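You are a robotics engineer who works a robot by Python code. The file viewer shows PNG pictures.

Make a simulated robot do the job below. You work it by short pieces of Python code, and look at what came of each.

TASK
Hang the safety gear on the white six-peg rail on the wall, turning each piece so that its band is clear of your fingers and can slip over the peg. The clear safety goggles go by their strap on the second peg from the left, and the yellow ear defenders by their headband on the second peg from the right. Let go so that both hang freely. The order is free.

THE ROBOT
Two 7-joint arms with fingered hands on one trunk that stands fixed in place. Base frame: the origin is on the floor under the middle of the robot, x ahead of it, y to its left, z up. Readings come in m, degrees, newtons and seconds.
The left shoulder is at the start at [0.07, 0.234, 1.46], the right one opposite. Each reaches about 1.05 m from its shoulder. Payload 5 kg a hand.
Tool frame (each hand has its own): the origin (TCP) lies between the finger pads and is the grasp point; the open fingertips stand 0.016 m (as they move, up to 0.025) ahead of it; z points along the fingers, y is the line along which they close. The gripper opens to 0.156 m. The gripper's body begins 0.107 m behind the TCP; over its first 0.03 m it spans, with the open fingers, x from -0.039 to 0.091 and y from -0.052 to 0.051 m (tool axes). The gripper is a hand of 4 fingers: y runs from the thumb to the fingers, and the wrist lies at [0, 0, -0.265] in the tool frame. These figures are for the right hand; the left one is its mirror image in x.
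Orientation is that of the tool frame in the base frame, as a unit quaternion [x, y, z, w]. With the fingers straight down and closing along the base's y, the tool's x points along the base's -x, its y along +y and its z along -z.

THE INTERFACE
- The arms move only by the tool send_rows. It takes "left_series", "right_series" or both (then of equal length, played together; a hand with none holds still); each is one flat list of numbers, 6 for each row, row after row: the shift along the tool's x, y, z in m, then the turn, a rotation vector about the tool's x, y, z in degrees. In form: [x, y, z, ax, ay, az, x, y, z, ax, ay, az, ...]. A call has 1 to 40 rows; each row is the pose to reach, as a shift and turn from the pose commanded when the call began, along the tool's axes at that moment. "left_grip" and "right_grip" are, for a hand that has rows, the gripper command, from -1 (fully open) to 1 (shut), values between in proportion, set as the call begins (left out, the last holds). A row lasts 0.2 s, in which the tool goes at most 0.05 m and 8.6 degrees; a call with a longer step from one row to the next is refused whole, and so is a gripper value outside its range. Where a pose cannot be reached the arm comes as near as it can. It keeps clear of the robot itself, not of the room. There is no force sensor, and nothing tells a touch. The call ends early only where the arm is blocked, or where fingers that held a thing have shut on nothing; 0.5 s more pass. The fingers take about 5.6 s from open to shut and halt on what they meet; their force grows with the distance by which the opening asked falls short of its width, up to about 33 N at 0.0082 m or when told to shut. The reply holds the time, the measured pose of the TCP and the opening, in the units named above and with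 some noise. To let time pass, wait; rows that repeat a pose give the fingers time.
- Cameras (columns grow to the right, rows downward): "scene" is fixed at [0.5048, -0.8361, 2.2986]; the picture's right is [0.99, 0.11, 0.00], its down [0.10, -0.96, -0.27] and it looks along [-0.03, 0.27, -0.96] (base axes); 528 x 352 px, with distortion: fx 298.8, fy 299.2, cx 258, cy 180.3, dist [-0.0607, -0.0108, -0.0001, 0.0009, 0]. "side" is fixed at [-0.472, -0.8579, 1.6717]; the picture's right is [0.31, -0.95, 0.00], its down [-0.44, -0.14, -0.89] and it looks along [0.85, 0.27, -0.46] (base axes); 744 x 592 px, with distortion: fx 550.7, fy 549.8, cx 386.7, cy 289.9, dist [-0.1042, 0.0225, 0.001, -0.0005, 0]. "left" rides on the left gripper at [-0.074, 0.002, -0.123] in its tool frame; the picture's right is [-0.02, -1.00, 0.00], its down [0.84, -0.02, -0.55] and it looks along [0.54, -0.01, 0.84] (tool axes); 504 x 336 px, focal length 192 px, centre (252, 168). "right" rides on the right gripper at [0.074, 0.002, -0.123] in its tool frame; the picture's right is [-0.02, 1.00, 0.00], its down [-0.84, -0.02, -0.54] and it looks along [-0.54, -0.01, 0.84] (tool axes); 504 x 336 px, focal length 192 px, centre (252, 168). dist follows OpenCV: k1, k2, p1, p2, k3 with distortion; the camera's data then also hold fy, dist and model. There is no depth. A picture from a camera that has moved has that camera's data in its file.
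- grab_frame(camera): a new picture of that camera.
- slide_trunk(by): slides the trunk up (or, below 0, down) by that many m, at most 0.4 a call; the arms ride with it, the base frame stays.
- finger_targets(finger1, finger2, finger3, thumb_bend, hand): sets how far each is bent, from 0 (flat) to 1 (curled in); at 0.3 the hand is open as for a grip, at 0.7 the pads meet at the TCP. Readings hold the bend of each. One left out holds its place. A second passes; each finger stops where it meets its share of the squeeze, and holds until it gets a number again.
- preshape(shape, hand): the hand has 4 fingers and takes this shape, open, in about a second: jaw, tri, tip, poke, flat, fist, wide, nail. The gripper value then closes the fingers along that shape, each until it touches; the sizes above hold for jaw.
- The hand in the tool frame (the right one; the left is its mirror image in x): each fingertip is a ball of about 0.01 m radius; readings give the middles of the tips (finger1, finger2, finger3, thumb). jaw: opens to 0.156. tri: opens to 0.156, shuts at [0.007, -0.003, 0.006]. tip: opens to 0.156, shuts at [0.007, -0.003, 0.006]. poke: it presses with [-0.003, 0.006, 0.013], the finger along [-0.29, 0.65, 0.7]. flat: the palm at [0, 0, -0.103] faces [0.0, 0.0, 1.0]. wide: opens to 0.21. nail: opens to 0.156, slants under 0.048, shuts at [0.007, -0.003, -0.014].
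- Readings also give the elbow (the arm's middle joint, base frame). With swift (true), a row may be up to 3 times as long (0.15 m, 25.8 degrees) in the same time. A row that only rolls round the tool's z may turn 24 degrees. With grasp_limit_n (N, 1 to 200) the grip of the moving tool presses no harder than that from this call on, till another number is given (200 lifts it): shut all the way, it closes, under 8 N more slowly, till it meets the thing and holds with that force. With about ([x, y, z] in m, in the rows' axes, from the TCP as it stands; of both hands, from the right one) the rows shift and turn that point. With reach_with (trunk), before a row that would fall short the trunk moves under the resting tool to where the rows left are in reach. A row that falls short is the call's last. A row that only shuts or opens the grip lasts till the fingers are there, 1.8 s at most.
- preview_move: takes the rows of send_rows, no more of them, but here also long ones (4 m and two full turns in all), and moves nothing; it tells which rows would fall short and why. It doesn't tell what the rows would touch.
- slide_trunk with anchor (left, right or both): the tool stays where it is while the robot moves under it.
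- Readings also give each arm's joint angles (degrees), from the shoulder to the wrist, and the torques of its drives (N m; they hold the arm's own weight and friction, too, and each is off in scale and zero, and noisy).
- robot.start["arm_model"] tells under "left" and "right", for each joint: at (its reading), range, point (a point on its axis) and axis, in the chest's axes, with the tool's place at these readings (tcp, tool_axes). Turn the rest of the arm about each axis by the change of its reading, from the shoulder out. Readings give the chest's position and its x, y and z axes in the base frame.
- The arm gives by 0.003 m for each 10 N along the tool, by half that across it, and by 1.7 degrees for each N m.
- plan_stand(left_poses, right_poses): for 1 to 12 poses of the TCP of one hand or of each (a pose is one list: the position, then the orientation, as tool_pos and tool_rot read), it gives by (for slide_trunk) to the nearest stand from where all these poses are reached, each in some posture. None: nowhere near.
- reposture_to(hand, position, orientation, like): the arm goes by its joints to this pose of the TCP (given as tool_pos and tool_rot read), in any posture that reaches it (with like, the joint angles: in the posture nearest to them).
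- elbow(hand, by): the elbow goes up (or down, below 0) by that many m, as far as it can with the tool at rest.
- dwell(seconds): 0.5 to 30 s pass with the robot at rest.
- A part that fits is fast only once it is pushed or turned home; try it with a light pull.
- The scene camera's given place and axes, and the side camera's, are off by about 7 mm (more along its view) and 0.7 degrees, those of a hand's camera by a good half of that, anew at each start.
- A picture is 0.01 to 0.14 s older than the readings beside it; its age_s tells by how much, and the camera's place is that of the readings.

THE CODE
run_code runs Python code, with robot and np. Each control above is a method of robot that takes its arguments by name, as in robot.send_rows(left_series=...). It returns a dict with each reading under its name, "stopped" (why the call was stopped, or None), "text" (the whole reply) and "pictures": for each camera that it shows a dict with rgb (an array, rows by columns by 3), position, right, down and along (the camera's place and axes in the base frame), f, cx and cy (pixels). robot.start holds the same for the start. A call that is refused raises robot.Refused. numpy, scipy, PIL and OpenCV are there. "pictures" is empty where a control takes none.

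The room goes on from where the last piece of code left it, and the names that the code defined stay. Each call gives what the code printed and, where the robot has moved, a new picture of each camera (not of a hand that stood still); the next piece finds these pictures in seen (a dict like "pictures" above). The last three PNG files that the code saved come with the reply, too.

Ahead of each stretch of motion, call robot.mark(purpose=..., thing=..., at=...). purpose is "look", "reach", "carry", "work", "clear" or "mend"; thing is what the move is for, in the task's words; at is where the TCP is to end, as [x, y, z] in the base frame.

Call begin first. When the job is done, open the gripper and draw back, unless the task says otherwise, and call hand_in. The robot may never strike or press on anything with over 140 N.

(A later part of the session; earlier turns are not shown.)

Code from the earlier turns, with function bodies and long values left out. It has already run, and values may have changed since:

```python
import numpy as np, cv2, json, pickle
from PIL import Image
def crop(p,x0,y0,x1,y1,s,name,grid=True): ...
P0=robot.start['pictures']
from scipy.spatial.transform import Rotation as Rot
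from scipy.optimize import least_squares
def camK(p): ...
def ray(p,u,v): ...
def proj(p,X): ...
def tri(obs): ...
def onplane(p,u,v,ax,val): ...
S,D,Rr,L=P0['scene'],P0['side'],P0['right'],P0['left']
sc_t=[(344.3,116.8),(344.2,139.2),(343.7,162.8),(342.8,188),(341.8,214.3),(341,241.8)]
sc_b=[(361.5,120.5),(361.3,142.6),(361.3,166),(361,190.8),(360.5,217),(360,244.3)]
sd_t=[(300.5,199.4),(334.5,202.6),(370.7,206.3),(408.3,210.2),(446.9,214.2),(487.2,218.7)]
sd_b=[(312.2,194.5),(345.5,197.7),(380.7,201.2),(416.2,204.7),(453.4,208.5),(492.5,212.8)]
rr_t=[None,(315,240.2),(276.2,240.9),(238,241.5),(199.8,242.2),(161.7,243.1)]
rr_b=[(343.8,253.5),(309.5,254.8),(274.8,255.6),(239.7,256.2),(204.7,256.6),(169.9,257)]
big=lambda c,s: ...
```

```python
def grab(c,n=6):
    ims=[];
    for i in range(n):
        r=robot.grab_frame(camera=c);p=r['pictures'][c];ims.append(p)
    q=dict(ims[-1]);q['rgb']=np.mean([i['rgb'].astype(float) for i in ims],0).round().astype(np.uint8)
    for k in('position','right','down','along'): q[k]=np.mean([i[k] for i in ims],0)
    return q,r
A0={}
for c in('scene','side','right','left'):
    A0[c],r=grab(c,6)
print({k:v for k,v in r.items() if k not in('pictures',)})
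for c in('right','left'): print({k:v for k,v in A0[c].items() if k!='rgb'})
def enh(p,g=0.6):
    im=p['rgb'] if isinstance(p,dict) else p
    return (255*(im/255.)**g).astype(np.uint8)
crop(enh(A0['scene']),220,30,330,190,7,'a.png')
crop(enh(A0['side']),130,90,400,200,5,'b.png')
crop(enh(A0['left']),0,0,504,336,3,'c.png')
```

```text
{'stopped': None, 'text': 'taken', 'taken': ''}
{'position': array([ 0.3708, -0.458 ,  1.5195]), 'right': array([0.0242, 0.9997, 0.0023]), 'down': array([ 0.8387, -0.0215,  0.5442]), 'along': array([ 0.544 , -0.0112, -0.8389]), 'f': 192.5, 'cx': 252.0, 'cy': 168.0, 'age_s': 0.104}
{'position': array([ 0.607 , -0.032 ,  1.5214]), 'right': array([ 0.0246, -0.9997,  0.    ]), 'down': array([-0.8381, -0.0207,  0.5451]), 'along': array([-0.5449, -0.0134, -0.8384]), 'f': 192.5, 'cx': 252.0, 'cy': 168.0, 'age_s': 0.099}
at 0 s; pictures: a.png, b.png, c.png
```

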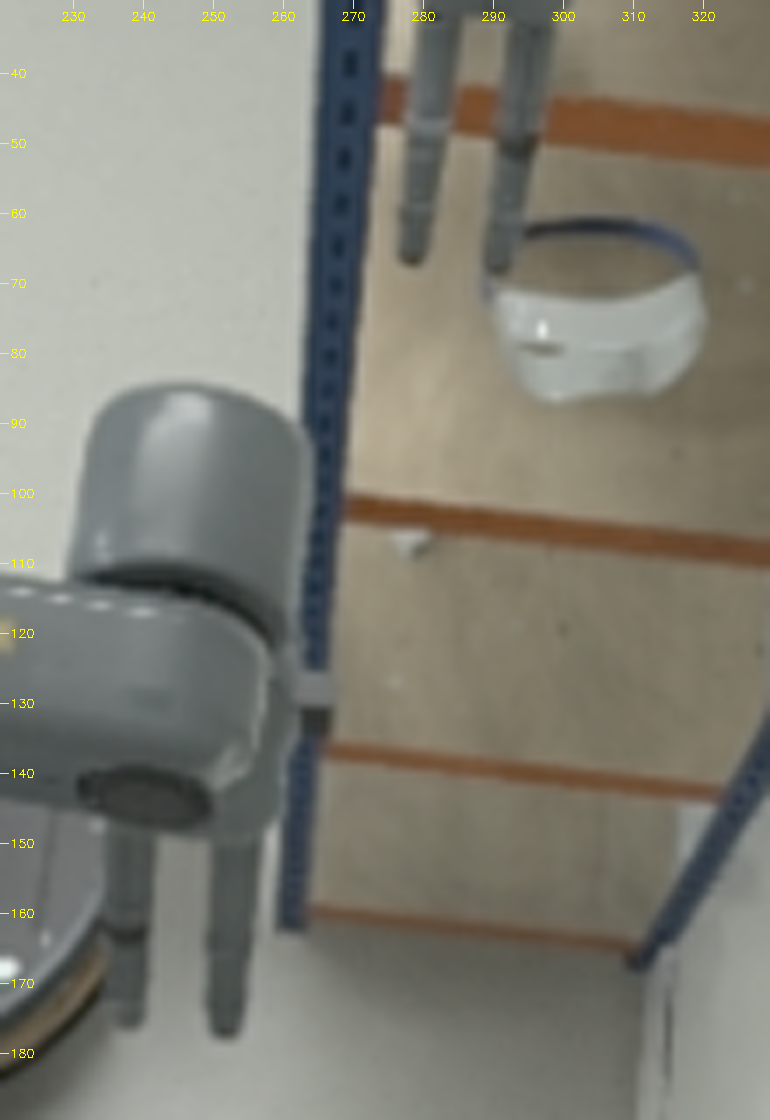

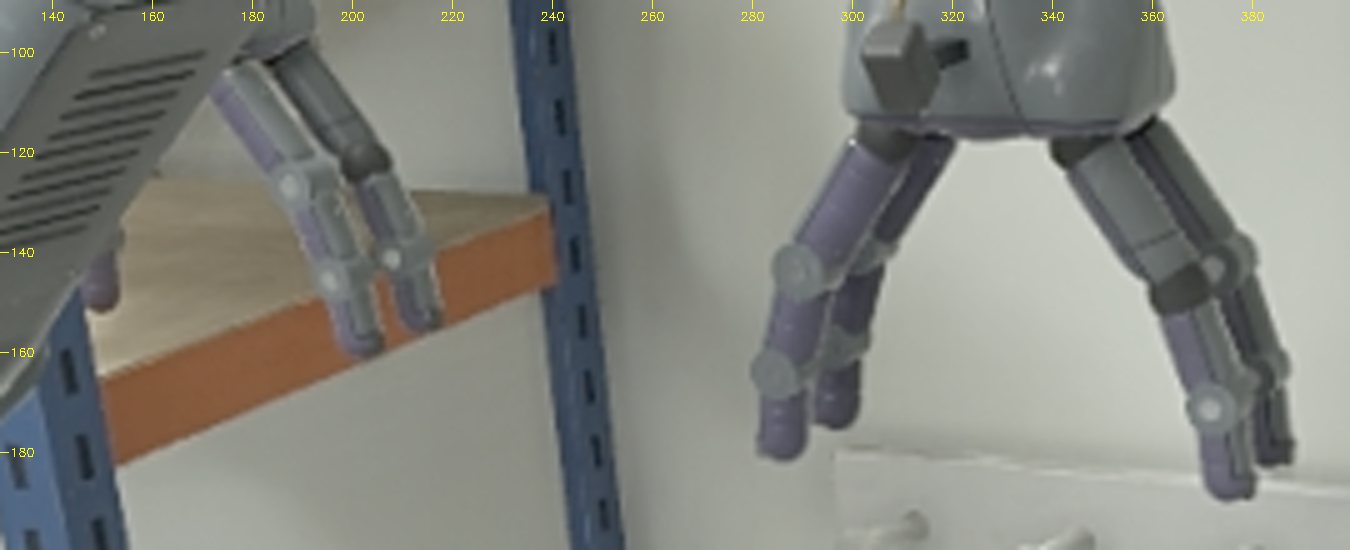

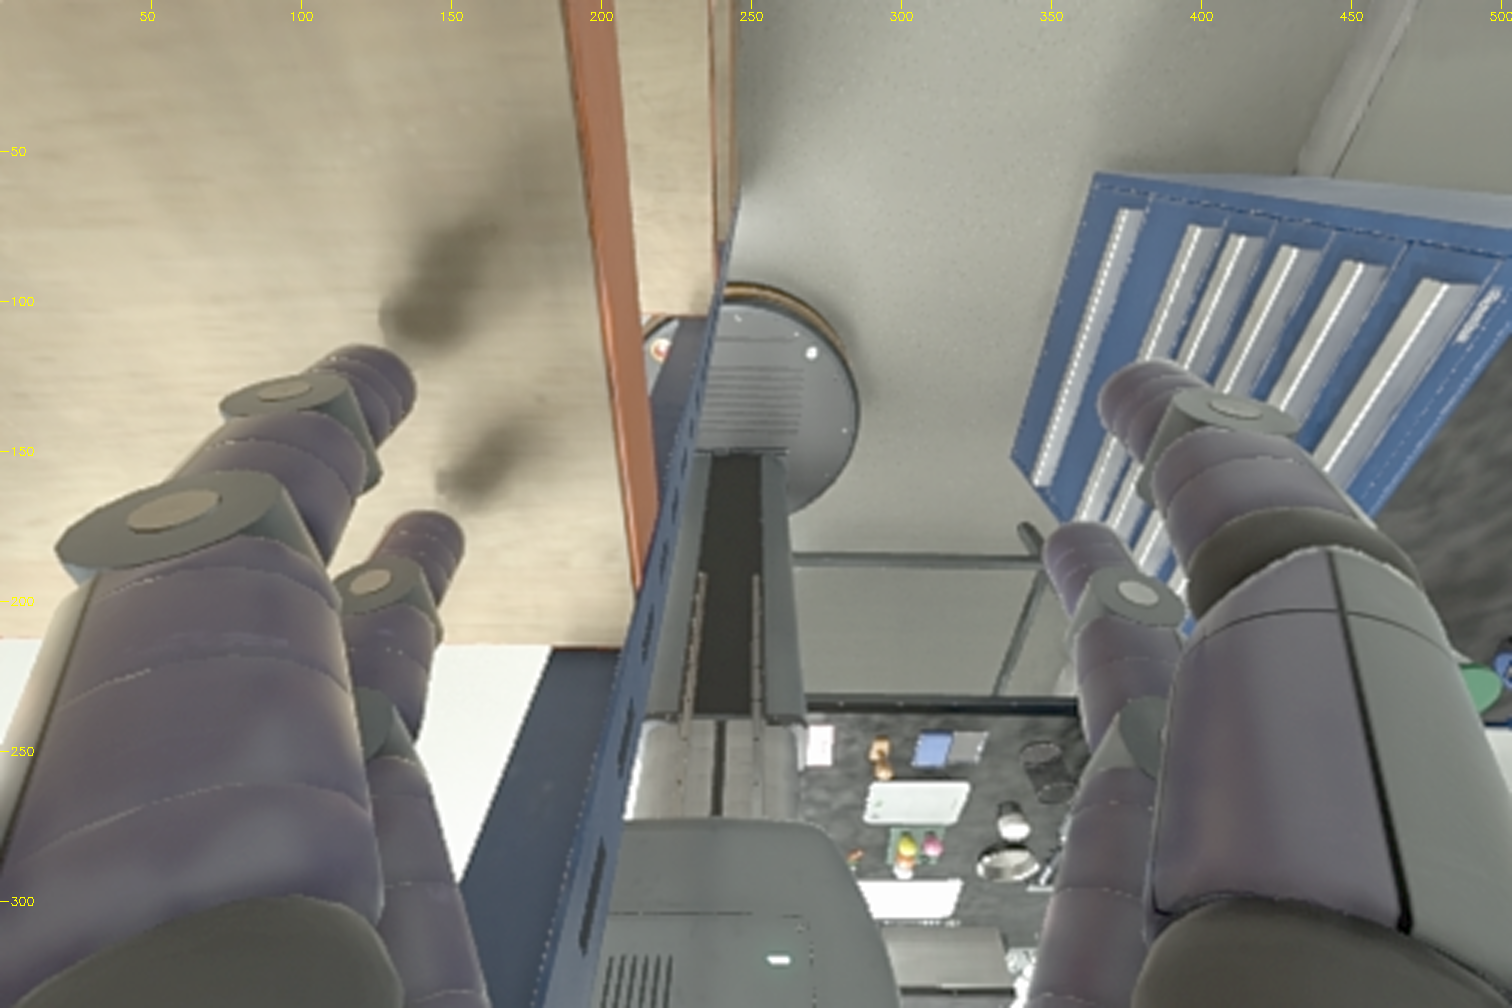

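```python
def sheet(items,name,h=12,s=8,cols=6,g=0.6):
    tiles=[]
    for p,u,v,lab in items:
        im=enh(p,g); 
        M=np.array([[s,0,-(u-h)*s],[0,s,-(v-h)*s]],float)
        t=cv2.warpAffine(im,M,(2*h*s,2*h*s),flags=cv2.INTER_CUBIC)
        c=h*s
        for a,b in(((c-14,c),(c-5,c)),((c+5,c),(c+14,c)),((c,c-14),(c,c-5)),((c,c+5),(c,c+14))): cv2.line(t,a,b,(255,0,0),1)
        cv2.putText(t,f'{lab} {u:.1f},{v:.1f}',(2,12),0,0.4,(255,255,0),1)
        t[-1]=255;t[:,-1]=255
        tiles.append(t)
    while len(tiles)%cols: tiles.append(np.zeros_like(tiles[0]))
    Image.fromarray(np.vstack([np.hstack(tiles[i:i+cols]) for i in range(0,len(tiles),cols)])).save(name)
S,D,Rr,L=A0['scene'],A0['side'],A0['right'],A0['left']
CAM={'S':S,'D':D,'R':Rr,'L':L}
land={
'cabA':{'S':(263.3,249.2),'D':(479.3,365.3),'R':(153.5,115.3)},
'cabfoot':{'R':(207.2,72.5),'L':(364.5,57.3)},
'baselight':{'S':(220.5,168),'R':(313.7,5.3),'L':(270,117.3)},
'wcube':{'S':(278.2,106.2),'D':(159.5,419),'R':(395,84)},
'postFfoot':{'S':(259.3,162.2),'D':(228.8,575),'R':(317.5,53.8)},
'postBfoot':{'S':(311.5,168),'D':(287.5,485),'R':(309,116)},
'yball':{'S':(18.3,162.2),'L':(302,281.5)},
'pball':{'S':(15.7,172.2),'L':(310.6,281.5)},
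'oball':{'S':(8.8,161.3),'L':(301.3,285.7)},
'estop':{'D':(117,578),'L':(220,116)},
'chestled':{'S':(181,47),'L':(259,319.4)},
'fuse':{'S':(165.4,255.6),'D':(483,524)},
'lid':{'S':(132.5,271.8),'D':(537,560)},
}
it=[(CAM[c],*uv,c+' '+k) for k,o in land.items() for c,uv in o.items()]
sheet(it,'a.png')
tips={'r1':{'D':(286,176.6)},'r2':{'D':(296.6,170.5)},'r4':{'D':(375,184.3),'S':(237.6,173.2)},'r3':{'D':(383.5,177.6),'S':(251.5,174.8)},
'l3':{'D':(201.3,156.3),'S':(278.3,64.8)},'l4':{'D':(213,151),'S':(290.7,66)},'l1':{'D':(149.5,147.8)}}
def tipsW(r,h):
    return np.array(r[h+'_tool_pos'])+Rot.from_quat(r[h+'_tool_rot']).apply(np.array(r[h+'_fingertips']))
TW={h[0]+str(i+1):tipsW(robot.start,h)[i] for h in('left','right') for i in range(4)}
for k,o in tips.items():
    for c,uv in o.items(): print(k,c,uv,proj(CAM[c],TW[k])[0]-uv)
sheet([(CAM[c],*uv,c+' '+k) for k,o in tips.items() for c,uv in o.items()],'b.png')
it=[(S,*sc_t[i],'t') for i in range(6)]+[(S,*sc_b[i],'b') for i in range(6)]+[(D,*sd_t[i],'t') for i in range(6)]+[(D,*sd_b[i],'b') for i in range(6)]+[(Rr,*rr_b[i],'b') for i in range(6)]+[(Rr,*rr_t[i],'t') for i in range(1,6)]
sheet(it,'c.png',g=1.0)
```

```text
r1 D (286, 176.6) [0.7639 1.1288]
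r2 D (296.6, 170.5) [0.732  1.2381]
r4 D (375, 184.3) [0.203  1.3107]
r4 S (237.6, 173.2) [ 4.0552 -4.3508]
r3 D (383.5, 177.6) [-0.4445  1.3589]
r3 S (251.5, 174.8) [ 4.2957 -4.6285]
l3 D (201.3, 156.3) [0.7063 1.537 ]
l3 S (278.3, 64.8) [ 2.3569 -4.8206]
l4 D (213, 151) [0.3805 2.1512]
l4 S (290.7, 66) [ 1.9597 -5.0237]
l1 D (149.5, 147.8) [0.0834 0.9641]
at 0 s; pictures: a.png, b.png, c.png
```

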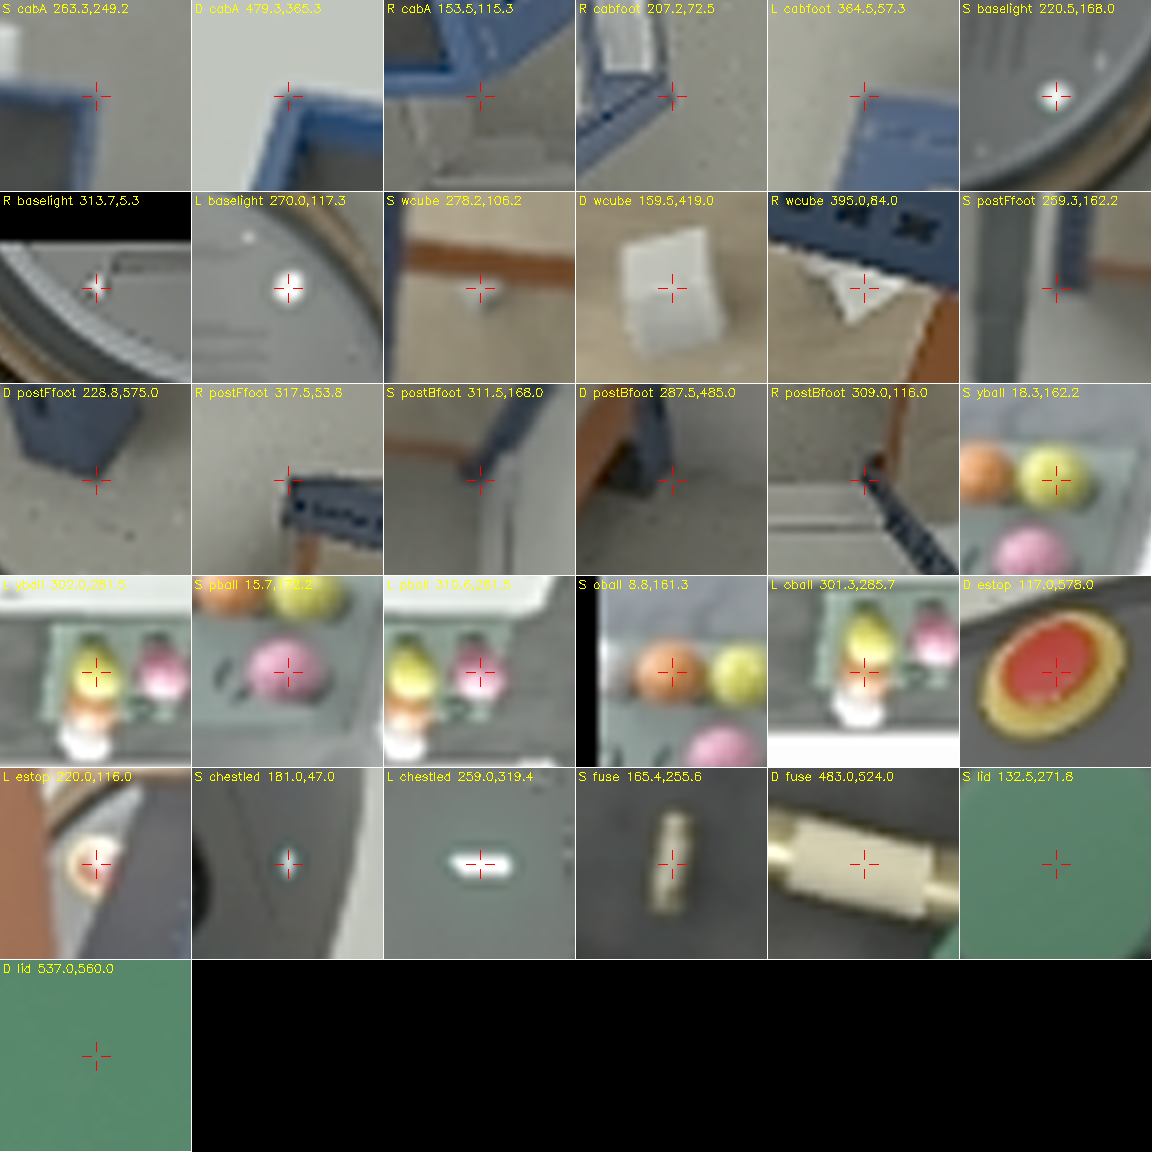

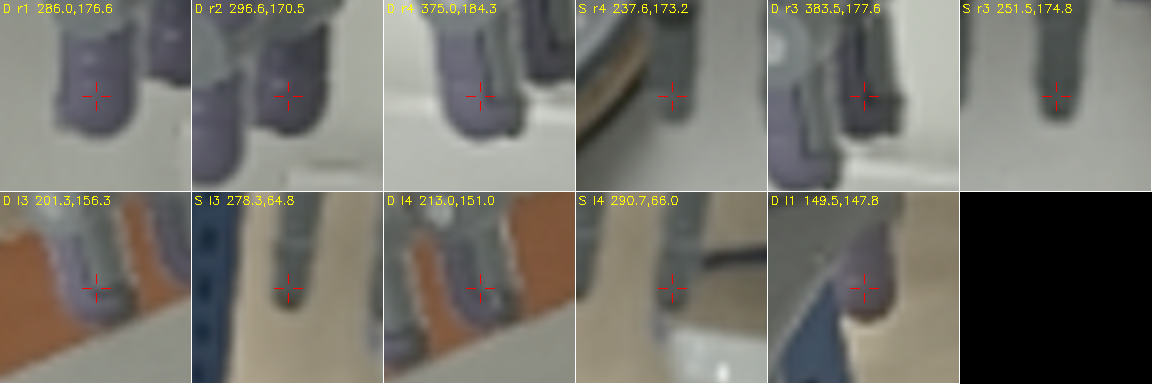

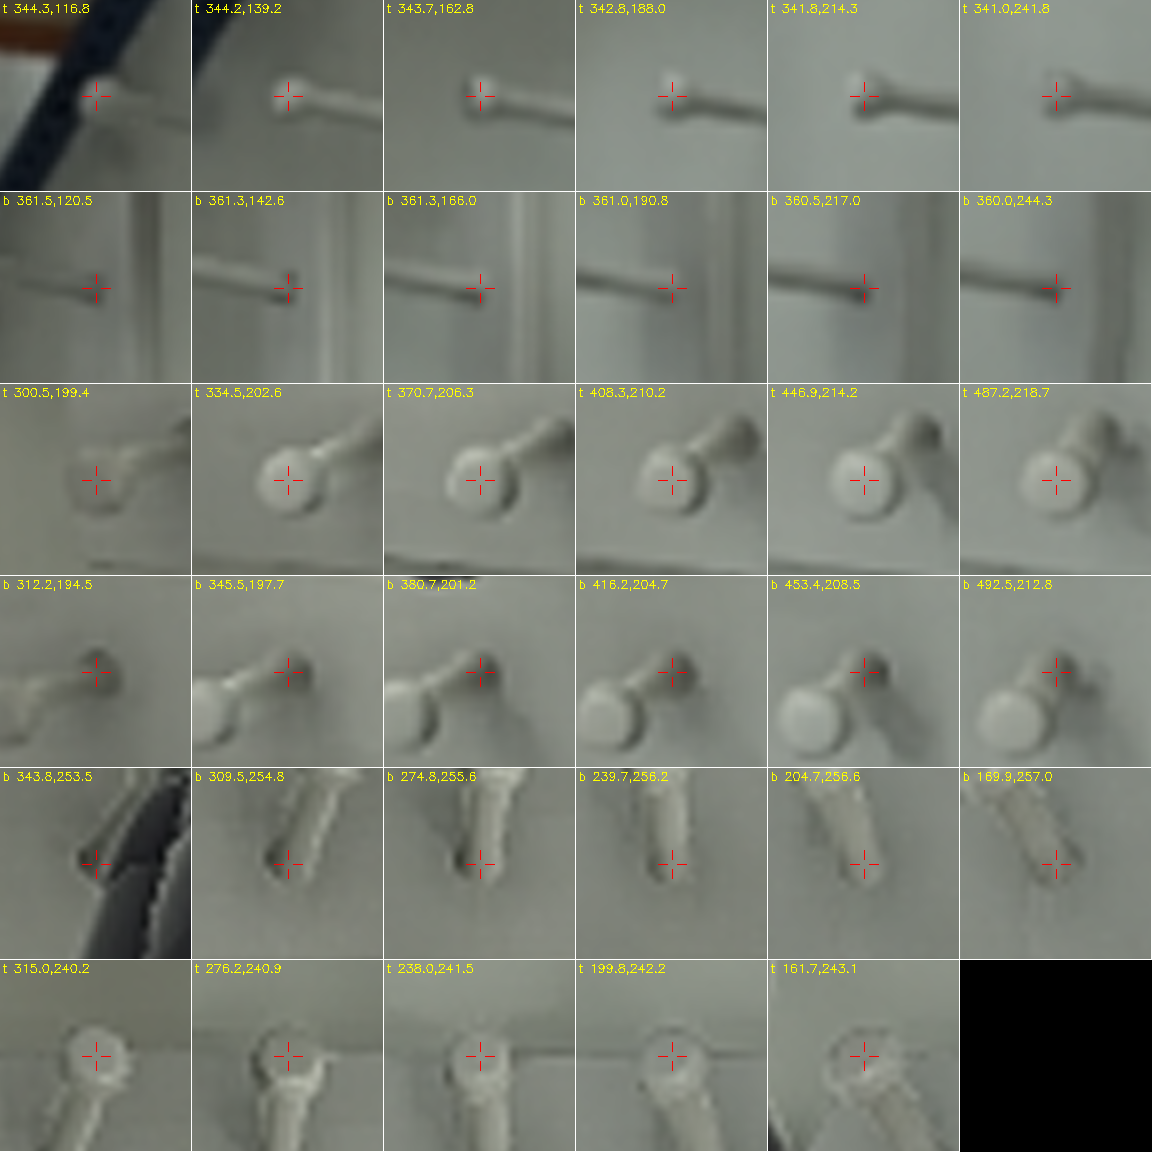

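```python
land['cabA']={'S':(263.4,249.0),'D':(479.2,364.9),'R':(152.8,114.5)}
land['baselight']={'S':(220.4,168),'L':(270,117.1)}
land['postFfoot']={'S':(259.3,162.3),'D':(228.9,574.8),'R':(317.7,53.6)}
land['estop']={'D':(117.2,576.5),'L':(220.2,116.2)}
land['fuse']={'S':(165.2,255.5),'D':(482.5,524.3)}
for k in('wcube','postBfoot','oball','lid'): land.pop(k,None)
for i in range(6):
    land[f't{i}']={'S':sc_t[i],'D':(sd_t[i][0]+0.4,sd_t[i][1]+0.3)}
    if rr_t[i]: land[f't{i}']['R']=(rr_t[i][0],rr_t[i][1]+0.8)
    land[f'b{i}']={'S':(sc_b[i][0]-0.4,sc_b[i][1]),'D':(sd_b[i][0],sd_b[i][1]+0.3),'R':rr_b[i]}
KIND={'S':'scene','D':'side','R':'right','L':'left'}
names=['scene','side','right','left']
def corr(p,e):
    q=dict(p);R=np.array([p['right'],p['down'],p['along']],float).T
    U,_,Vt=np.linalg.svd(R);R=U@Vt
    R2=R@Rot.from_rotvec(e[:3]).as_matrix()
    q['right'],q['down'],q['along']=R2.T
    q['position']=np.array(p['position'])+R@e[3:6];return q
known=[(c,TW[k],uv,0.5) for k,o in tips.items() for c,uv in o.items()]
def BA(verbose=True):
    ks=list(land)
    X0=np.array([tri([(CAM[c],*uv) for c,uv in land[k].items()])[0] for k in ks])
    def res(x,rep=False):
        E={n:x[6*i:6*i+6] for i,n in enumerate(names)}
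        C={c:corr(CAM[c],E[KIND[c]]) for c in CAM}
        X=dict(zip(ks,x[24:].reshape(-1,3)));r=[]
        for k in ks:
            for c,uv in land[k].items():
                d=proj(C[c],X[k])[0]-uv; r+=list(d/0.5)
                if rep and np.abs(d).max()>0.8: print(k,c,d)
        for c,P,uv,s in known:
            d=proj(C[c],P)[0]-uv; r+=list(d/s)
            if rep and np.abs(d).max()>0.8: print('known',c,uv,d)
        for n in names:
            f=1 if n in('scene','side') else 0.6
            r+=list(E[n][:3]/np.radians(0.55*f))+list(E[n][3:]/(np.array([0.005,0.005,0.009])*f))
        r.append(X['postFfoot'][2]/0.003)
        for i in range(5):
            r.append((X[f't{i}'][2]-X['t5'][2])/0.001)
        return np.array(r)
    s=least_squares(res,np.r_[np.zeros(24),X0.ravel()],loss='soft_l1',f_scale=2)
    res(s.x,verbose)
    E={n:s.x[6*i:6*i+6] for i,n in enumerate(names)}
    X=dict(zip(ks,s.x[24:].reshape(-1,3)))
    if verbose:
        for n in names: print(n,np.degrees(E[n][:3]),E[n][3:])
        for k in ks: print(k,X[k])
    return E,X
E,XL=BA()
cS,cD,cR,cL=[corr(CAM[c],E[KIND[c]]) for c in 'SDRL']
def sph(p,X,r,n=40):
    c=np.array(p['position']);d=X-c;l=np.linalg.norm(d);d/=l
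    a=np.cross(d,[0.3,0.5,0.8]);a/=np.linalg.norm(a);b=np.cross(d,a);t=np.linspace(0,2*np.pi,n)
    return X-d*r*r/l+r*np.sqrt(1-r*r/l/l)*(np.outer(np.cos(t),a)+np.outer(np.sin(t),b))
def over(p,box,s,lines,name=None,g=0.7):
    x0,y0,x1,y1=box
    crop(enh(p,g),x0,y0,x1,y1,s,'/tmp/_t.bmp');im=np.array(Image.open('/tmp/_t.bmp'))
    for ln in lines:
        col=(255,0,0)
        if isinstance(ln,tuple): ln,col=ln
        uv=(proj(p,ln)-[x0,y0]+0.5)*s
        if len(uv)==1 and np.isfinite(uv).all(): cv2.circle(im,tuple(int(i) for i in uv[0]),3,col,1)
        for a,b in zip(uv[:-1],uv[1:]):
            if np.isfinite([a,b]).all() and np.abs([a,b]).max()<2e4: cv2.line(im,tuple(int(i) for i in a),tuple(int(i) for i in b),col,1,cv2.LINE_AA)
    if name: Image.fromarray(im).save(name)
    return im
over(cR,(80,100,420,210),4,[sph(cR,TW[f'r{i}'],0.01) for i in(1,2,3,4)],'a.png')
over(cL,(80,100,420,210),4,[sph(cL,TW[f'l{i}'],0.01) for i in(1,2,3,4)],'b.png');
```

```text
scene [ 0.5457  0.4768 -0.697 ] [ 0.0051 -0.006   0.0046]
side [-0.2289 -0.1282  0.0508] [ 0.0025 -0.002   0.002 ]
right [-0.4304  0.2256 -0.0437] [ 0.002  -0.002  -0.0047]
left [-0.2149 -0.0268  0.1804] [ 0.0011 -0.0002  0.0065]
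cabA [ 0.5381 -0.7443  0.9681]
cabfoot [ 0.5359 -0.7501  0.1096]
baselight [ 0.1825 -0.165   0.2454]
postFfoot [ 0.449  -0.0006  0.0002]
yball [-0.8722 -0.4369  0.7847]
pball [-0.8624 -0.4971  0.7896]
estop [0.1889 0.1646 0.2614]
chestled [ 0.1335 -0.0579  1.3577]
fuse [ 0.1177 -0.8223  0.9676]
t0 [ 0.8053 -0.2     1.2081]
b0 [ 0.8771 -0.2018  1.1998]
t1 [ 0.807  -0.2988  1.208 ]
b1 [ 0.8775 -0.301   1.2008]
t2 [ 0.8075 -0.3999  1.2079]
b2 [ 0.8797 -0.4008  1.2001]
t3 [ 0.8075 -0.5007  1.2079]
b3 [ 0.8797 -0.5009  1.2002]
t4 [ 0.8074 -0.601   1.2081]
b4 [ 0.8797 -0.6015  1.2   ]
t5 [ 0.8083 -0.7016  1.208 ]
b5 [ 0.881  -0.7028  1.199 ]
at 0 s; pictures: a.png, b.png
```

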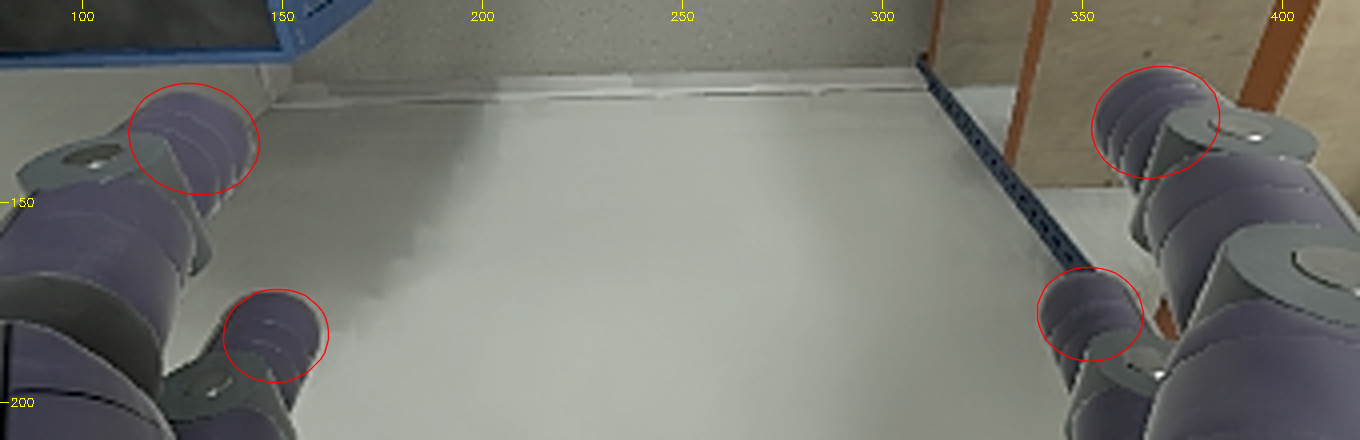

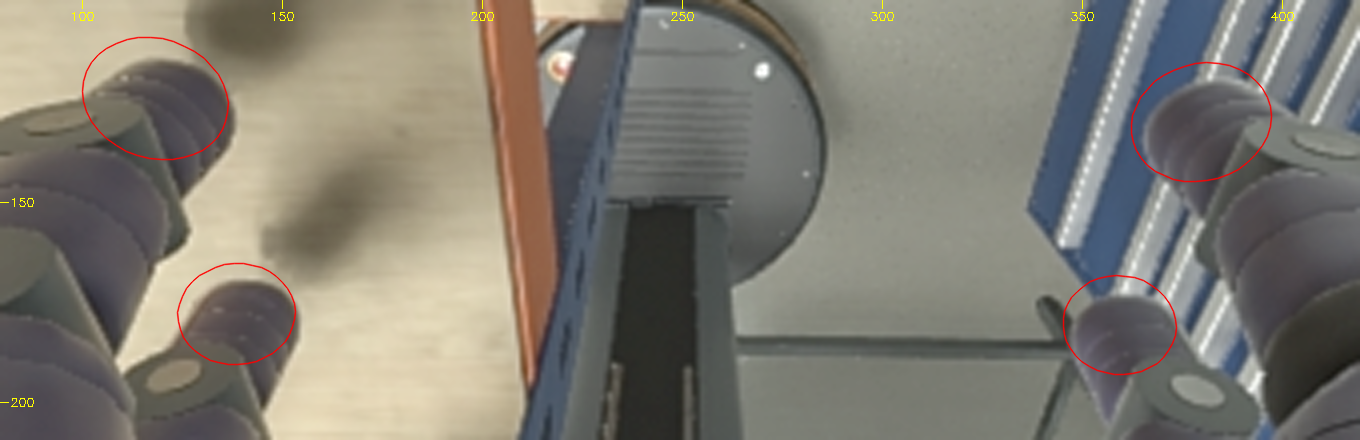

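```python
known+=[('L',TW['l1'],(123.0,128.3),1.2),('L',TW['l2'],(141.6,181.0),1.2),('L',TW['l4'],(381.3,133.2),1.2),('L',TW['l3'],(360,184.8),1.2)]
for k,d in zip(('r4','r3','r1','r2'),((-0.8,1.0),(-0.9,0),(0,0),(0,0.3))): known.append(('R',TW[k],tuple(proj(cR,TW[k])[0]+d),1.2))
E,XL=BA()
cS,cD,cR,cL=[corr(CAM[c],E[KIND[c]]) for c in 'SDRL']
print('shelf side beams (y=0.003):')
for uv in[(239,131.5),(240.5,146.5),(150,165.3),(153,182.5),(255.5,270.5),(257,282),(183,331),(186,346)]: print(uv,onplane(cD,*uv,1,0.003))
print('post', [onplane(cD,*uv,0,0.45) for uv in[(137,230),(149.5,230)]], onplane(cD,162,230,1,0.0))
print('backpost',[onplane(cD,*uv,1,0.0) for uv in[(238,100),(245,100)]])
def box(a,b):
    a=np.array(a,float);b=np.array(b,float);c=lambda i,j,k:[(a,b)[i][0],(a,b)[j][1],(a,b)[k][2]]
    ed=[]
    for i in(0,1):
        for j in(0,1):
            ed+=[np.linspace(c(0,i,j),c(1,i,j),12),np.linspace(c(i,0,j),c(i,1,j),12),np.linspace(c(i,j,0),c(i,j,1),12)]
    return ed
crop(enh(D,0.8),0,0,280,360,3,'a.png')
crop(enh(D,1.0),128,252,204,308,14,'b.png')
crop(enh(Rr,1.0),414,108,490,174,14,'c.png')
```

```text
known L (381.3, 133.2) [-0.4052  0.8036]
known L (360, 184.8) [ 0.6112 -1.057 ]
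scene [ 0.5549  0.5129 -0.7065] [ 0.0045 -0.006   0.0051]
side [-0.2271 -0.1413  0.0605] [ 0.0026 -0.002   0.0025]
right [-0.472   0.2245 -0.0265] [ 0.0023 -0.0024 -0.0043]
left [-0.1753 -0.1012  0.1495] [-0.0003 -0.0025  0.0058]
cabA [ 0.5384 -0.744   0.9679]
cabfoot [ 0.5383 -0.7523  0.0965]
baselight [ 0.1826 -0.1621  0.2367]
postFfoot [ 0.4496  0.0001 -0.0001]
yball [-0.8754 -0.4356  0.7796]
pball [-0.8655 -0.4959  0.7845]
estop [0.1911 0.1683 0.2572]
chestled [ 0.1328 -0.0562  1.3556]
fuse [ 0.1181 -0.822   0.9674]
t0 [ 0.8055 -0.1998  1.208 ]
b0 [ 0.8772 -0.2016  1.1998]
t1 [ 0.8071 -0.2986  1.2079]
b1 [ 0.8776 -0.3008  1.2008]
t2 [ 0.8076 -0.3997  1.2078]
b2 [ 0.8798 -0.4006  1.2   ]
t3 [ 0.8076 -0.5004  1.2078]
b3 [ 0.8798 -0.5007  1.2001]
t4 [ 0.8074 -0.6007  1.2079]
b4 [ 0.8798 -0.6013  1.1999]
t5 [ 0.8083 -0.7013  1.2079]
b5 [ 0.881  -0.7025  1.1988]
shelf side beams (y=0.003):
(239, 131.5) [0.8587 0.003  1.37  ]
(240.5, 146.5) [0.8579 0.003  1.3283]
(150, 165.3) [0.49   0.003  1.3696]
(153, 182.5) [0.4895 0.003  1.3304]
(255.5, 270.5) [0.8608 0.003  0.9425]
(257, 282) [0.8613 0.003  0.9023]
(183, 331) [0.4928 0.003  0.9388]
(186, 346) [0.4924 0.003  0.8933]
post [array([0.45  , 0.0398, 1.2272]), array([0.45  , 0.0031, 1.2312])] [0.4863 0.     1.2179]
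backpost [array([0.8658, 0.    , 1.4542]), array([0.9009, 0.    , 1.4491])]
at 0 s; pictures: a.png, b.png, c.png
```

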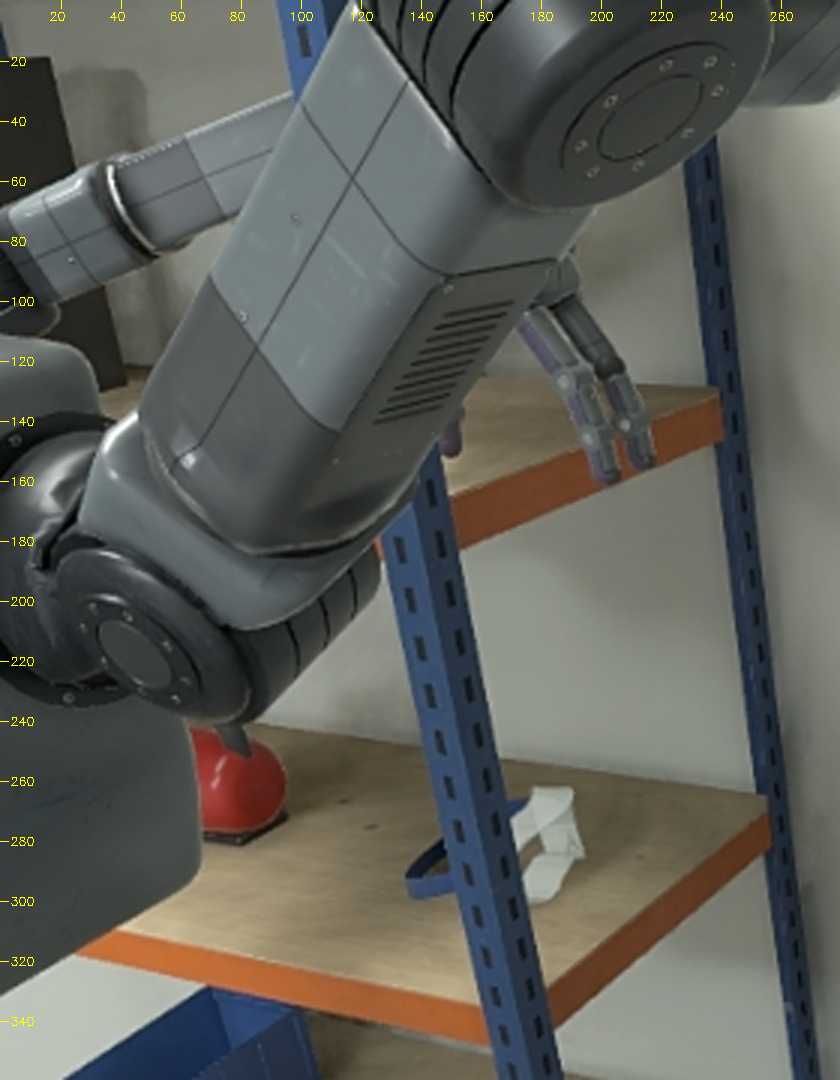

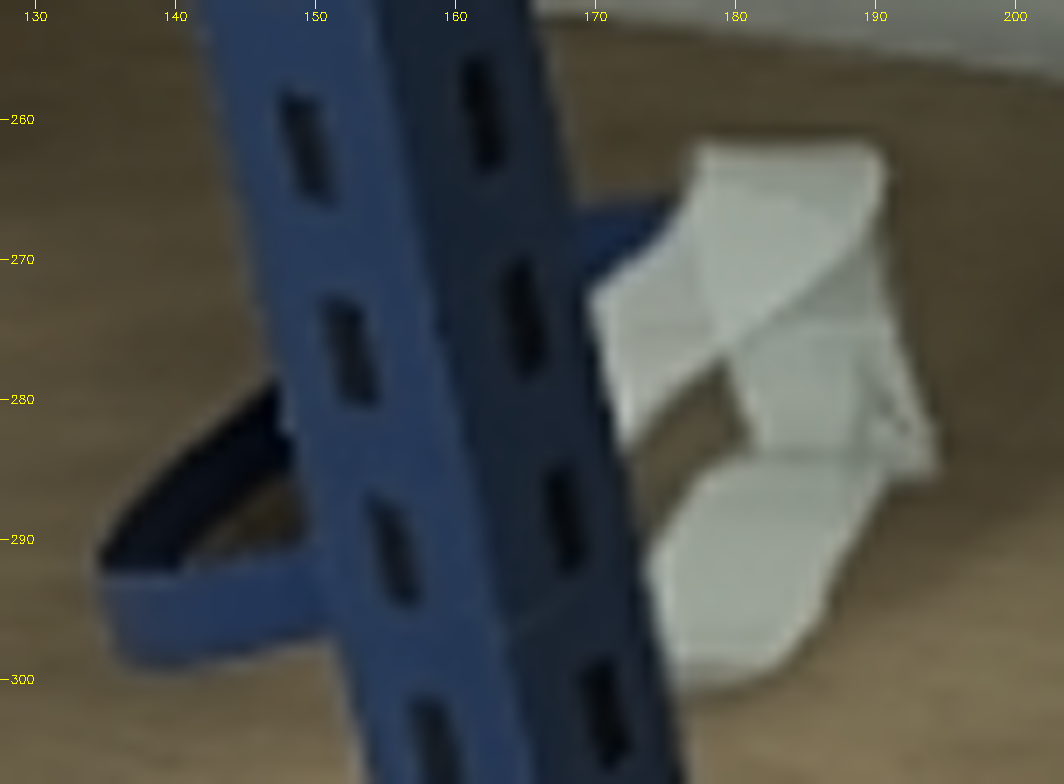

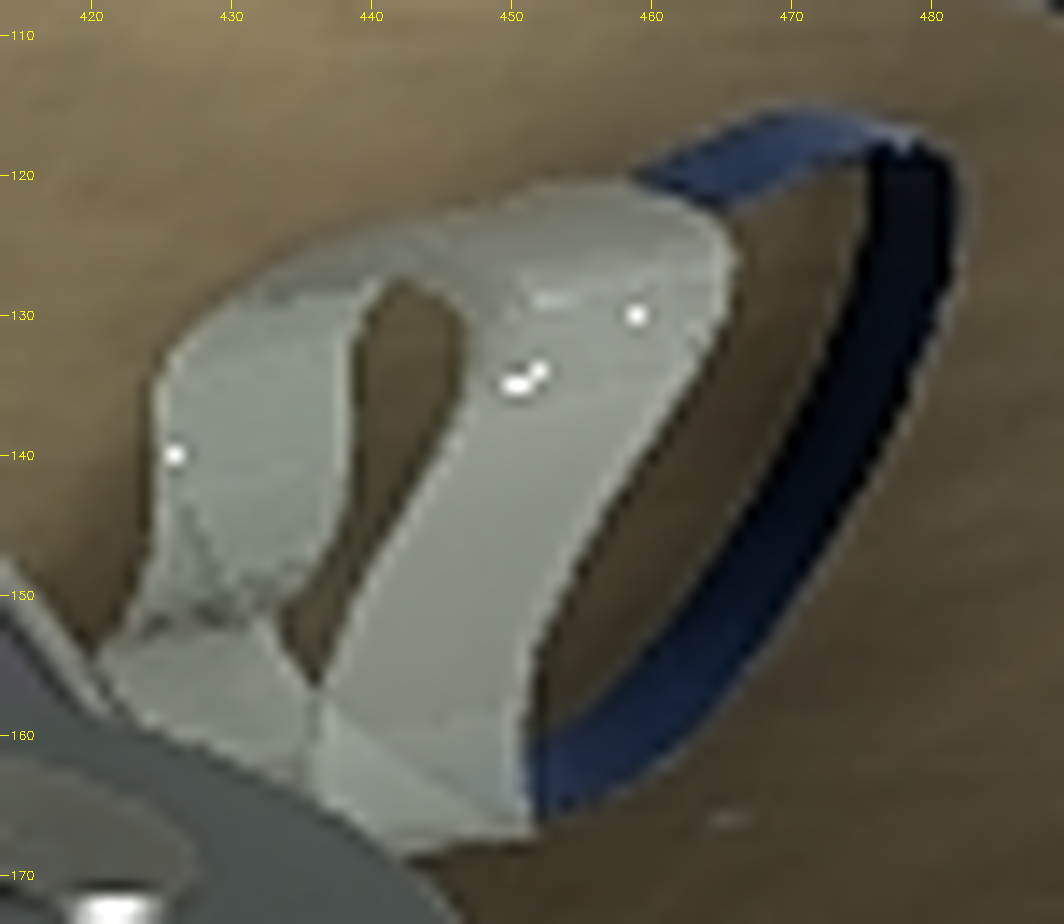

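```python
print(tri([(cD,177.3,262),(cR,451.5,166.5),(cS,319,68.5)]))
print(tri([(cD,190,262),(cR,440,167),(cS,320.3,75)]))
def gog_local(q,n=48):
    a,b,k1,d,k2,Ls,ws,ex,v0=q
    t=np.linspace(0,2*np.pi,n+1)
    u=a*np.sign(np.cos(t))*np.abs(np.cos(t))**(2/ex);w=b*np.sign(np.sin(t))*np.abs(np.sin(t))**(2/ex)
    w=w+np.where(np.sin(t)<0,0.022*np.exp(-(u/0.014)**2),0)
    F=np.stack([u,k1*(u/a)**2,w],1);B=np.stack([u,d+k2*(u/a)**2,w],1)
    s=np.linspace(0,np.pi,25)
    su=a*np.cos(s);sv=d+k2+v0+Ls*np.sin(s)
    su=np.r_[a,su,-a];sv=np.r_[d+k2,sv,d+k2]
    return F,B,np.stack([su,sv,su*0+ws/2],1),np.stack([su,sv,su*0-ws/2],1)
def gog_pose(x): return np.array(x[:3]),Rot.from_euler('ZX',x[3:5],degrees=True)
def gog_world(x):
    p,R=gog_pose(x);return [p+R.apply(c) for c in gog_local(x[5:])]
def strip_mask(p,A,B,bx,s):
    x0,y0,x1,y1=bx;m=np.zeros(((y1-y0)*s,(x1-x0)*s),np.uint8)
    a=(proj(p,A)-[x0,y0]+0.5)*s-0.5;b=(proj(p,B)-[x0,y0]+0.5)*s-0.5
    for i in range(len(a)-1):
        qd=np.array([a[i],a[i+1],b[i+1],b[i]])
        if not np.isfinite(qd).all(): continue
        qd=(qd*16).astype(np.int32)
        cv2.fillConvexPoly(m,qd[:3],255,shift=4);cv2.fillConvexPoly(m,qd[[0,2,3]],255,shift=4)
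    return m/255.
def segs(p,bx,s):
    x0,y0,x1,y1=bx;im=cv2.resize(p['rgb'][y0:y1,x0:x1].astype(np.float32),None,fx=s,fy=s,interpolation=cv2.INTER_CUBIC)
    r,g,b=im[...,0],im[...,1],im[...,2]
    fr=(g>r*0.97)&(g>85)&(b<g*1.12); st=(~fr)&(b>r*0.95)
    return fr,st
views=[]
for p,bx,ign in[(cD,(128,256,204,308),[[(142,252),(164.5,252),(177.5,308),(152,308)]]),(cR,(414,110,490,174),[[(414,146),(422,157),(437,163),(444,169),(448,174),(414,174)]]),(cS,(282,57,326,92),[[(282,57),(295.5,57),(294,69),(282,69)]])]:
    s=5;fr,st=segs(p,bx,s);W=np.ones(fr.shape,np.uint8)
    for pg in ign: cv2.fillPoly(W,[((np.array(pg)-bx[:2]+0.5)*s).astype(np.int32)],0)
    views.append((p,bx,s,fr.astype(float),st.astype(float),W))
def gres(x,views,sig=3):
    F,B,S1,S2=gog_world(x);r=[]
    for p,bx,s,fr,st,W in views:
        mf=strip_mask(p,F,B,bx,s);ms=strip_mask(p,S1,S2,bx,s)*(1-mf)
        for m,o in((mf,fr),(ms,st)): r.append(cv2.GaussianBlur((m-o)*W,(0,0),sig)[::3,::3].ravel())
    return np.concatenate(r)
def gn(f,x,st,it=15,lam=0.02):
    x=np.array(x,float);st=np.array(st,float);r=f(x)
    for k in range(it):
        J=np.stack([(f(x+st*e)-f(x-st*e))/2 for e in np.eye(len(x))],1)
        for l in(lam,lam*10,lam*100,lam*1000,lam*1e4):
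            d=np.linalg.solve(J.T@J+l*np.eye(len(x)),-J.T@r);r2=f(x+d*st)
            if r2@r2<r@r: x=x+d*st;r=r2;break
        else: break
    return x,r@r
xg=[0.67,0.11,0.98,0,-10,0.078,0.033,0.02,0.04,0.025,0.07,0.018,4,0.0]
stp=[.001]*3+[1,1]+[.001]*7+[.2,.002]
for sig in(15,8,3):
    xg,c=gn(lambda x:gres(x,views,sig),xg,stp,lam=0.3);print(xg,c)
G=gog_world(xg)
print([ (g.min(0),g.max(0)) for g in G])
ims=[over(p,bx,12,G) for p,bx,*_ in views]
for n,i in zip('abc',ims): Image.fromarray(i).save(n+'.png')
```

```text
(array([0.7206, 0.1798, 1.0078]), [[-0.7, 0.3], [-0.5, 1.1], [-0.4, 0.1]])
(array([0.7257, 0.1404, 1.0096]), [[-1.4, 0.7], [-1.7, 2.5], [-1.0, -0.0]])
[ 0.6717  0.1004  0.9841 13.9975 -7.2841  0.0764  0.0307  0.0286  0.0476  0.0319  0.0302  0.0199  4.472   0.039 ] 112.9119564951548
[ 0.6701  0.1012  0.9825 13.5764 -5.3345  0.0756  0.0316  0.0265  0.046   0.0301  0.0159  0.02    4.4506  0.0483] 229.36665239277534
[ 0.6701  0.1011  0.9824 13.4769 -5.1961  0.0757  0.0316  0.0269  0.0463  0.0299  0.0155  0.0196  4.4449  0.0483] 593.858742504857
[(array([0.5903, 0.0955, 0.9506]), array([0.7375, 0.1457, 1.0139])), (array([0.5788, 0.1408, 0.9464]), array([0.7261, 0.1934, 1.0097])), (array([0.5674, 0.1582, 0.9794]), array([0.7258, 0.2458, 0.9852])), (array([0.5678, 0.1564, 0.9599]), array([0.7262, 0.244 , 0.9657]))]
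at 0 s; pictures: a.png, b.png, c.png
```

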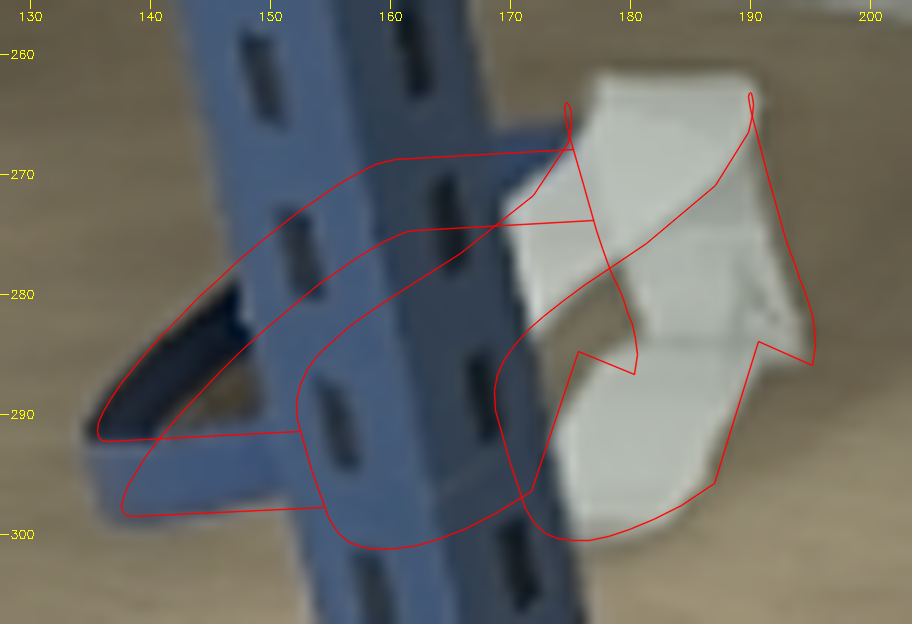

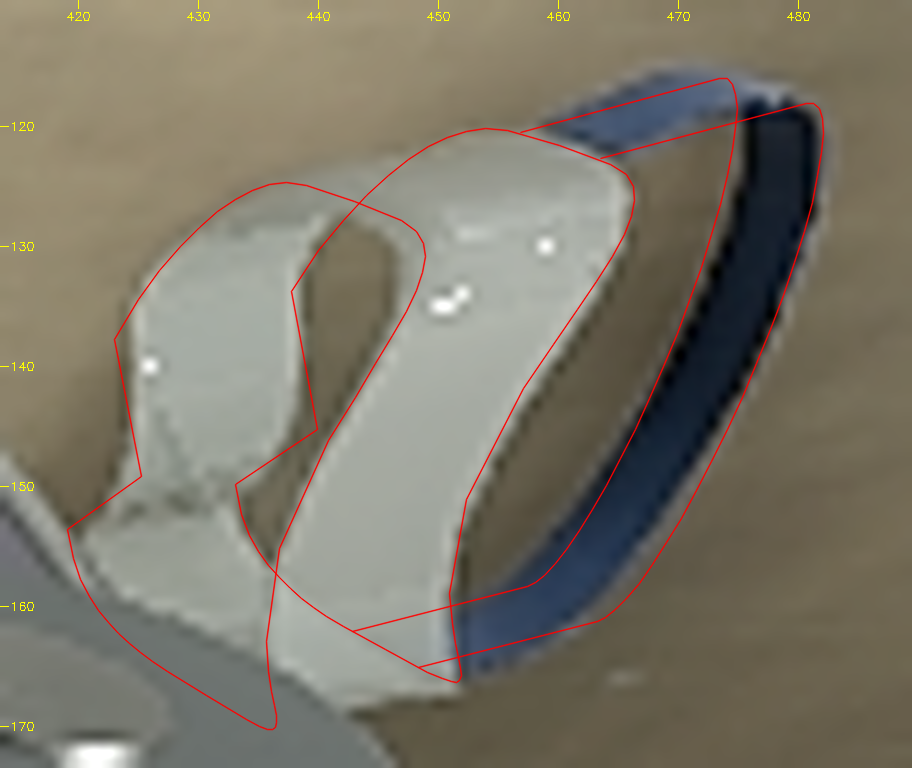

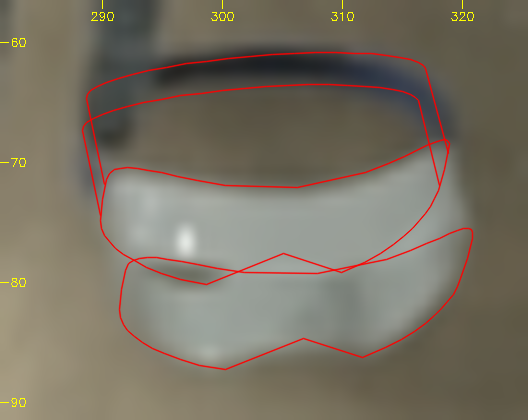

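```python
def gog_local(q,n=72):
    a,b,k1,d,k2,Ls,ws,ex,a2,b2,bul,es,nh,nw=q
    t=np.linspace(0,2*np.pi,n+1)
    rr=(np.abs(np.cos(t))**ex+np.abs(np.sin(t))**ex)**(-1/ex)
    u=rr*np.cos(t);w=rr*np.sin(t)
    nn=np.where(np.sin(t)<0,nh*np.exp(-(u*a/nw)**2),0)
    F=np.stack([u*a,k1*u**2,w*b+nn],1);B=np.stack([u*a2,d+k2*u**2,w*b2+nn],1)
    s=np.linspace(0,np.pi,31);rr=(np.abs(np.cos(s))**es+np.abs(np.sin(s))**es)**(-1/es)
    su=(a2+bul)*rr*np.cos(s);sv=d+k2+Ls*rr*np.sin(s)
    return F,B,np.stack([su,sv,su*0+ws/2],1),np.stack([su,sv,su*0-ws/2],1)
xg=[0.67,0.101,0.98,13,-5,0.072,0.03,0.025,0.046,0.03,0.064,0.02,4,0.077,0.034,0.002,2.5,0.02,0.016]
stp=[.001]*3+[1,1]+[.001]*7+[.2,.001,.001,.001,.15,.002,.002]
for sig in(8,3):
    xg,c=gn(lambda x:gres(x,views,sig),xg,stp,lam=0.3);print(xg,c)
G=gog_world(xg)
print([ (g.min(0),g.max(0)) for g in G])
ims=[over(p,bx,8,G) for p,bx,*_ in views]
def hcat(ims,name):
    H=max(i.shape[0] for i in ims);Image.fromarray(np.hstack([np.pad(i,((0,H-i.shape[0]),(0,4),(0,0))) for i in ims])).save(name)
hcat(ims,'a.png')
# ear defenders
def ear_local(q):
    A,B,u0,h,ex,c,cs=q
    t=np.linspace(0,2*np.pi,33);out=[]
    for sg in(1,-1):
        ph=np.linspace(0,np.pi/2,10);rr=(np.cos(ph).clip(0)**ex+np.sin(ph)**ex)**(-1/ex)
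        cup=np.vstack([np.stack([t*0+sg*(u0+h*r*np.sin(p)),A*r*np.cos(p)*np.cos(t),B*r*np.cos(p)*np.sin(t)],1) for p,r in zip(ph,rr)])
        cu=np.vstack([np.stack([t*0+sg*(u0-d),A*k*np.cos(t),B*k*np.sin(t)],1) for d,k in((0,cs),(c*0.7,cs),(c,cs*0.9))])
        out.append((cup,cu))
    return out
def hull_mask(p,X,bx,s):
    x0,y0,x1,y1=bx;m=np.zeros(((y1-y0)*s,(x1-x0)*s),np.uint8)
    a=(proj(p,X)-[x0,y0]+0.5)*s-0.5;a=a[np.isfinite(a).all(1)]
    cv2.fillConvexPoly(m,cv2.convexHull((a*16).astype(np.int32)),255,shift=4);return m/255.
def yel(p,bx,s):
    x0,y0,x1,y1=bx;im=cv2.resize(p['rgb'][y0:y1,x0:x1].astype(np.float32),None,fx=s,fy=s,interpolation=cv2.INTER_CUBIC)
    d=im[...,0]-im[...,2];mx=cv2.dilate(d,np.ones((3*s+1,3*s+1)))
    m=((d>18)&(d>0.5*mx)).astype(np.uint8)
    return cv2.morphologyEx(m,cv2.MORPH_CLOSE,np.ones((2*s+1,2*s+1))).astype(float)
eviews=[(p,bx,s,yel(p,bx,s)) for p,bx,s in[(cS,(195,268,242,310),7),(cD,(528,376,604,458),3),(cR,(0,8,88,90),3)]]
def eres(x,vs,sig):
    pos,R=gog_pose(x);parts=[(pos+R.apply(a),pos+R.apply(b)) for a,b in ear_local(x[5:])];r=[]
    for p,bx,s,y in vs:
        uc=R.inv().apply(p['position']-pos)[0];u0=x[7]
        L_=[(abs(uc-(u0+0.002)),parts[0][0],1),(abs(uc-(u0-0.002)),parts[0][1],0),(abs(uc+(u0+0.002)),parts[1][0],1),(abs(uc+(u0-0.002)),parts[1][1],0)]
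        m=0*y
        for d,X,val in sorted(L_,key=lambda a:-a[0]):
            h=hull_mask(p,X,bx,s);m=m*(1-h)+val*h
        r.append(cv2.GaussianBlur(m-y,(0,0),sig)[::3,::3].ravel())
    r.append([(x[10]-0.017)/0.002])
    return np.concatenate(r)
xe=[0.35,-0.92,1.0,186,-8,0.053,0.04,0.028,0.037,2.5,0.017,0.95]
ste=[.001]*3+[1,1.5]+[.001]*4+[.15,.002,.02]
for sig in(15,6,3):
    xe,c=gn(lambda x:eres(x,eviews,sig),xe,ste,lam=0.3);print(xe,c)
pe,Re=gog_pose(xe)
def ear_lines(pe,Re,q,apex=0.147,hw=0.059,wb=0.018):
    s=np.linspace(-0.15,np.pi+0.15,30)
    ln=[pe+Re.apply(a[33*i:33*i+33]) for a,b in ear_local(q) for i in(0,3,6)]
    return ln+[(pe+Re.apply(np.stack([hw*np.cos(s),apex-0.065+0.065*np.sin(s),s*0+w],1)),(0,255,0)) for w in(-wb,wb)]
ln=ear_lines(pe,Re,xe[5:])
hcat([over(cS,(195,268,242,335),9,ln,g=0.5),over(cD,(528,376,650,462),7,ln,g=0.5)],'b.png')
over(cR,(0,0,100,100),7,ln,'c.png',g=0.5);
```

```text
[ 0.6697  0.0951  0.9811 12.6301 -4.0832  0.0692  0.037   0.0305  0.046   0.0338  0.063   0.0201  3.6324  0.0753  0.0388  0.0037  5.5638  0.0294  0.0355] 176.77000678035827
[ 0.6698  0.0929  0.9792 12.6294 -2.9024  0.0699  0.0422  0.0334  0.0449  0.0376  0.0616  0.0199  2.9792  0.0758  0.0439  0.0024  5.8509  0.0383  0.0407] 453.12033776475033
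[(array([0.5943, 0.0906, 0.9507]), array([0.7307, 0.1409, 1.0213])), (array([0.5778, 0.1342, 0.9468]), array([0.7258, 0.19  , 1.0208])), (array([0.5677, 0.1566, 0.9819]), array([0.728 , 0.2444, 0.985 ])), (array([0.5679, 0.1556, 0.9619]), array([0.7282, 0.2434, 0.9651]))]
[  0.3745  -0.9296   0.9999 187.6096 -12.921    0.0493   0.04     0.0275   0.0357   2.7014   0.017    0.974 ] 7.2635300270846965
[  0.3746  -0.9296   1.     187.6367 -12.014    0.0493   0.04     0.0275   0.0356   2.7213   0.017    0.98  ] 25.053575276360597
[  0.3746  -0.9296   1.0001 187.6444 -10.9008   0.0493   0.0398   0.0275   0.0355   2.754    0.017    0.9869] 55.90280065455792
at 0 s; pictures: a.png, b.png, c.png
```

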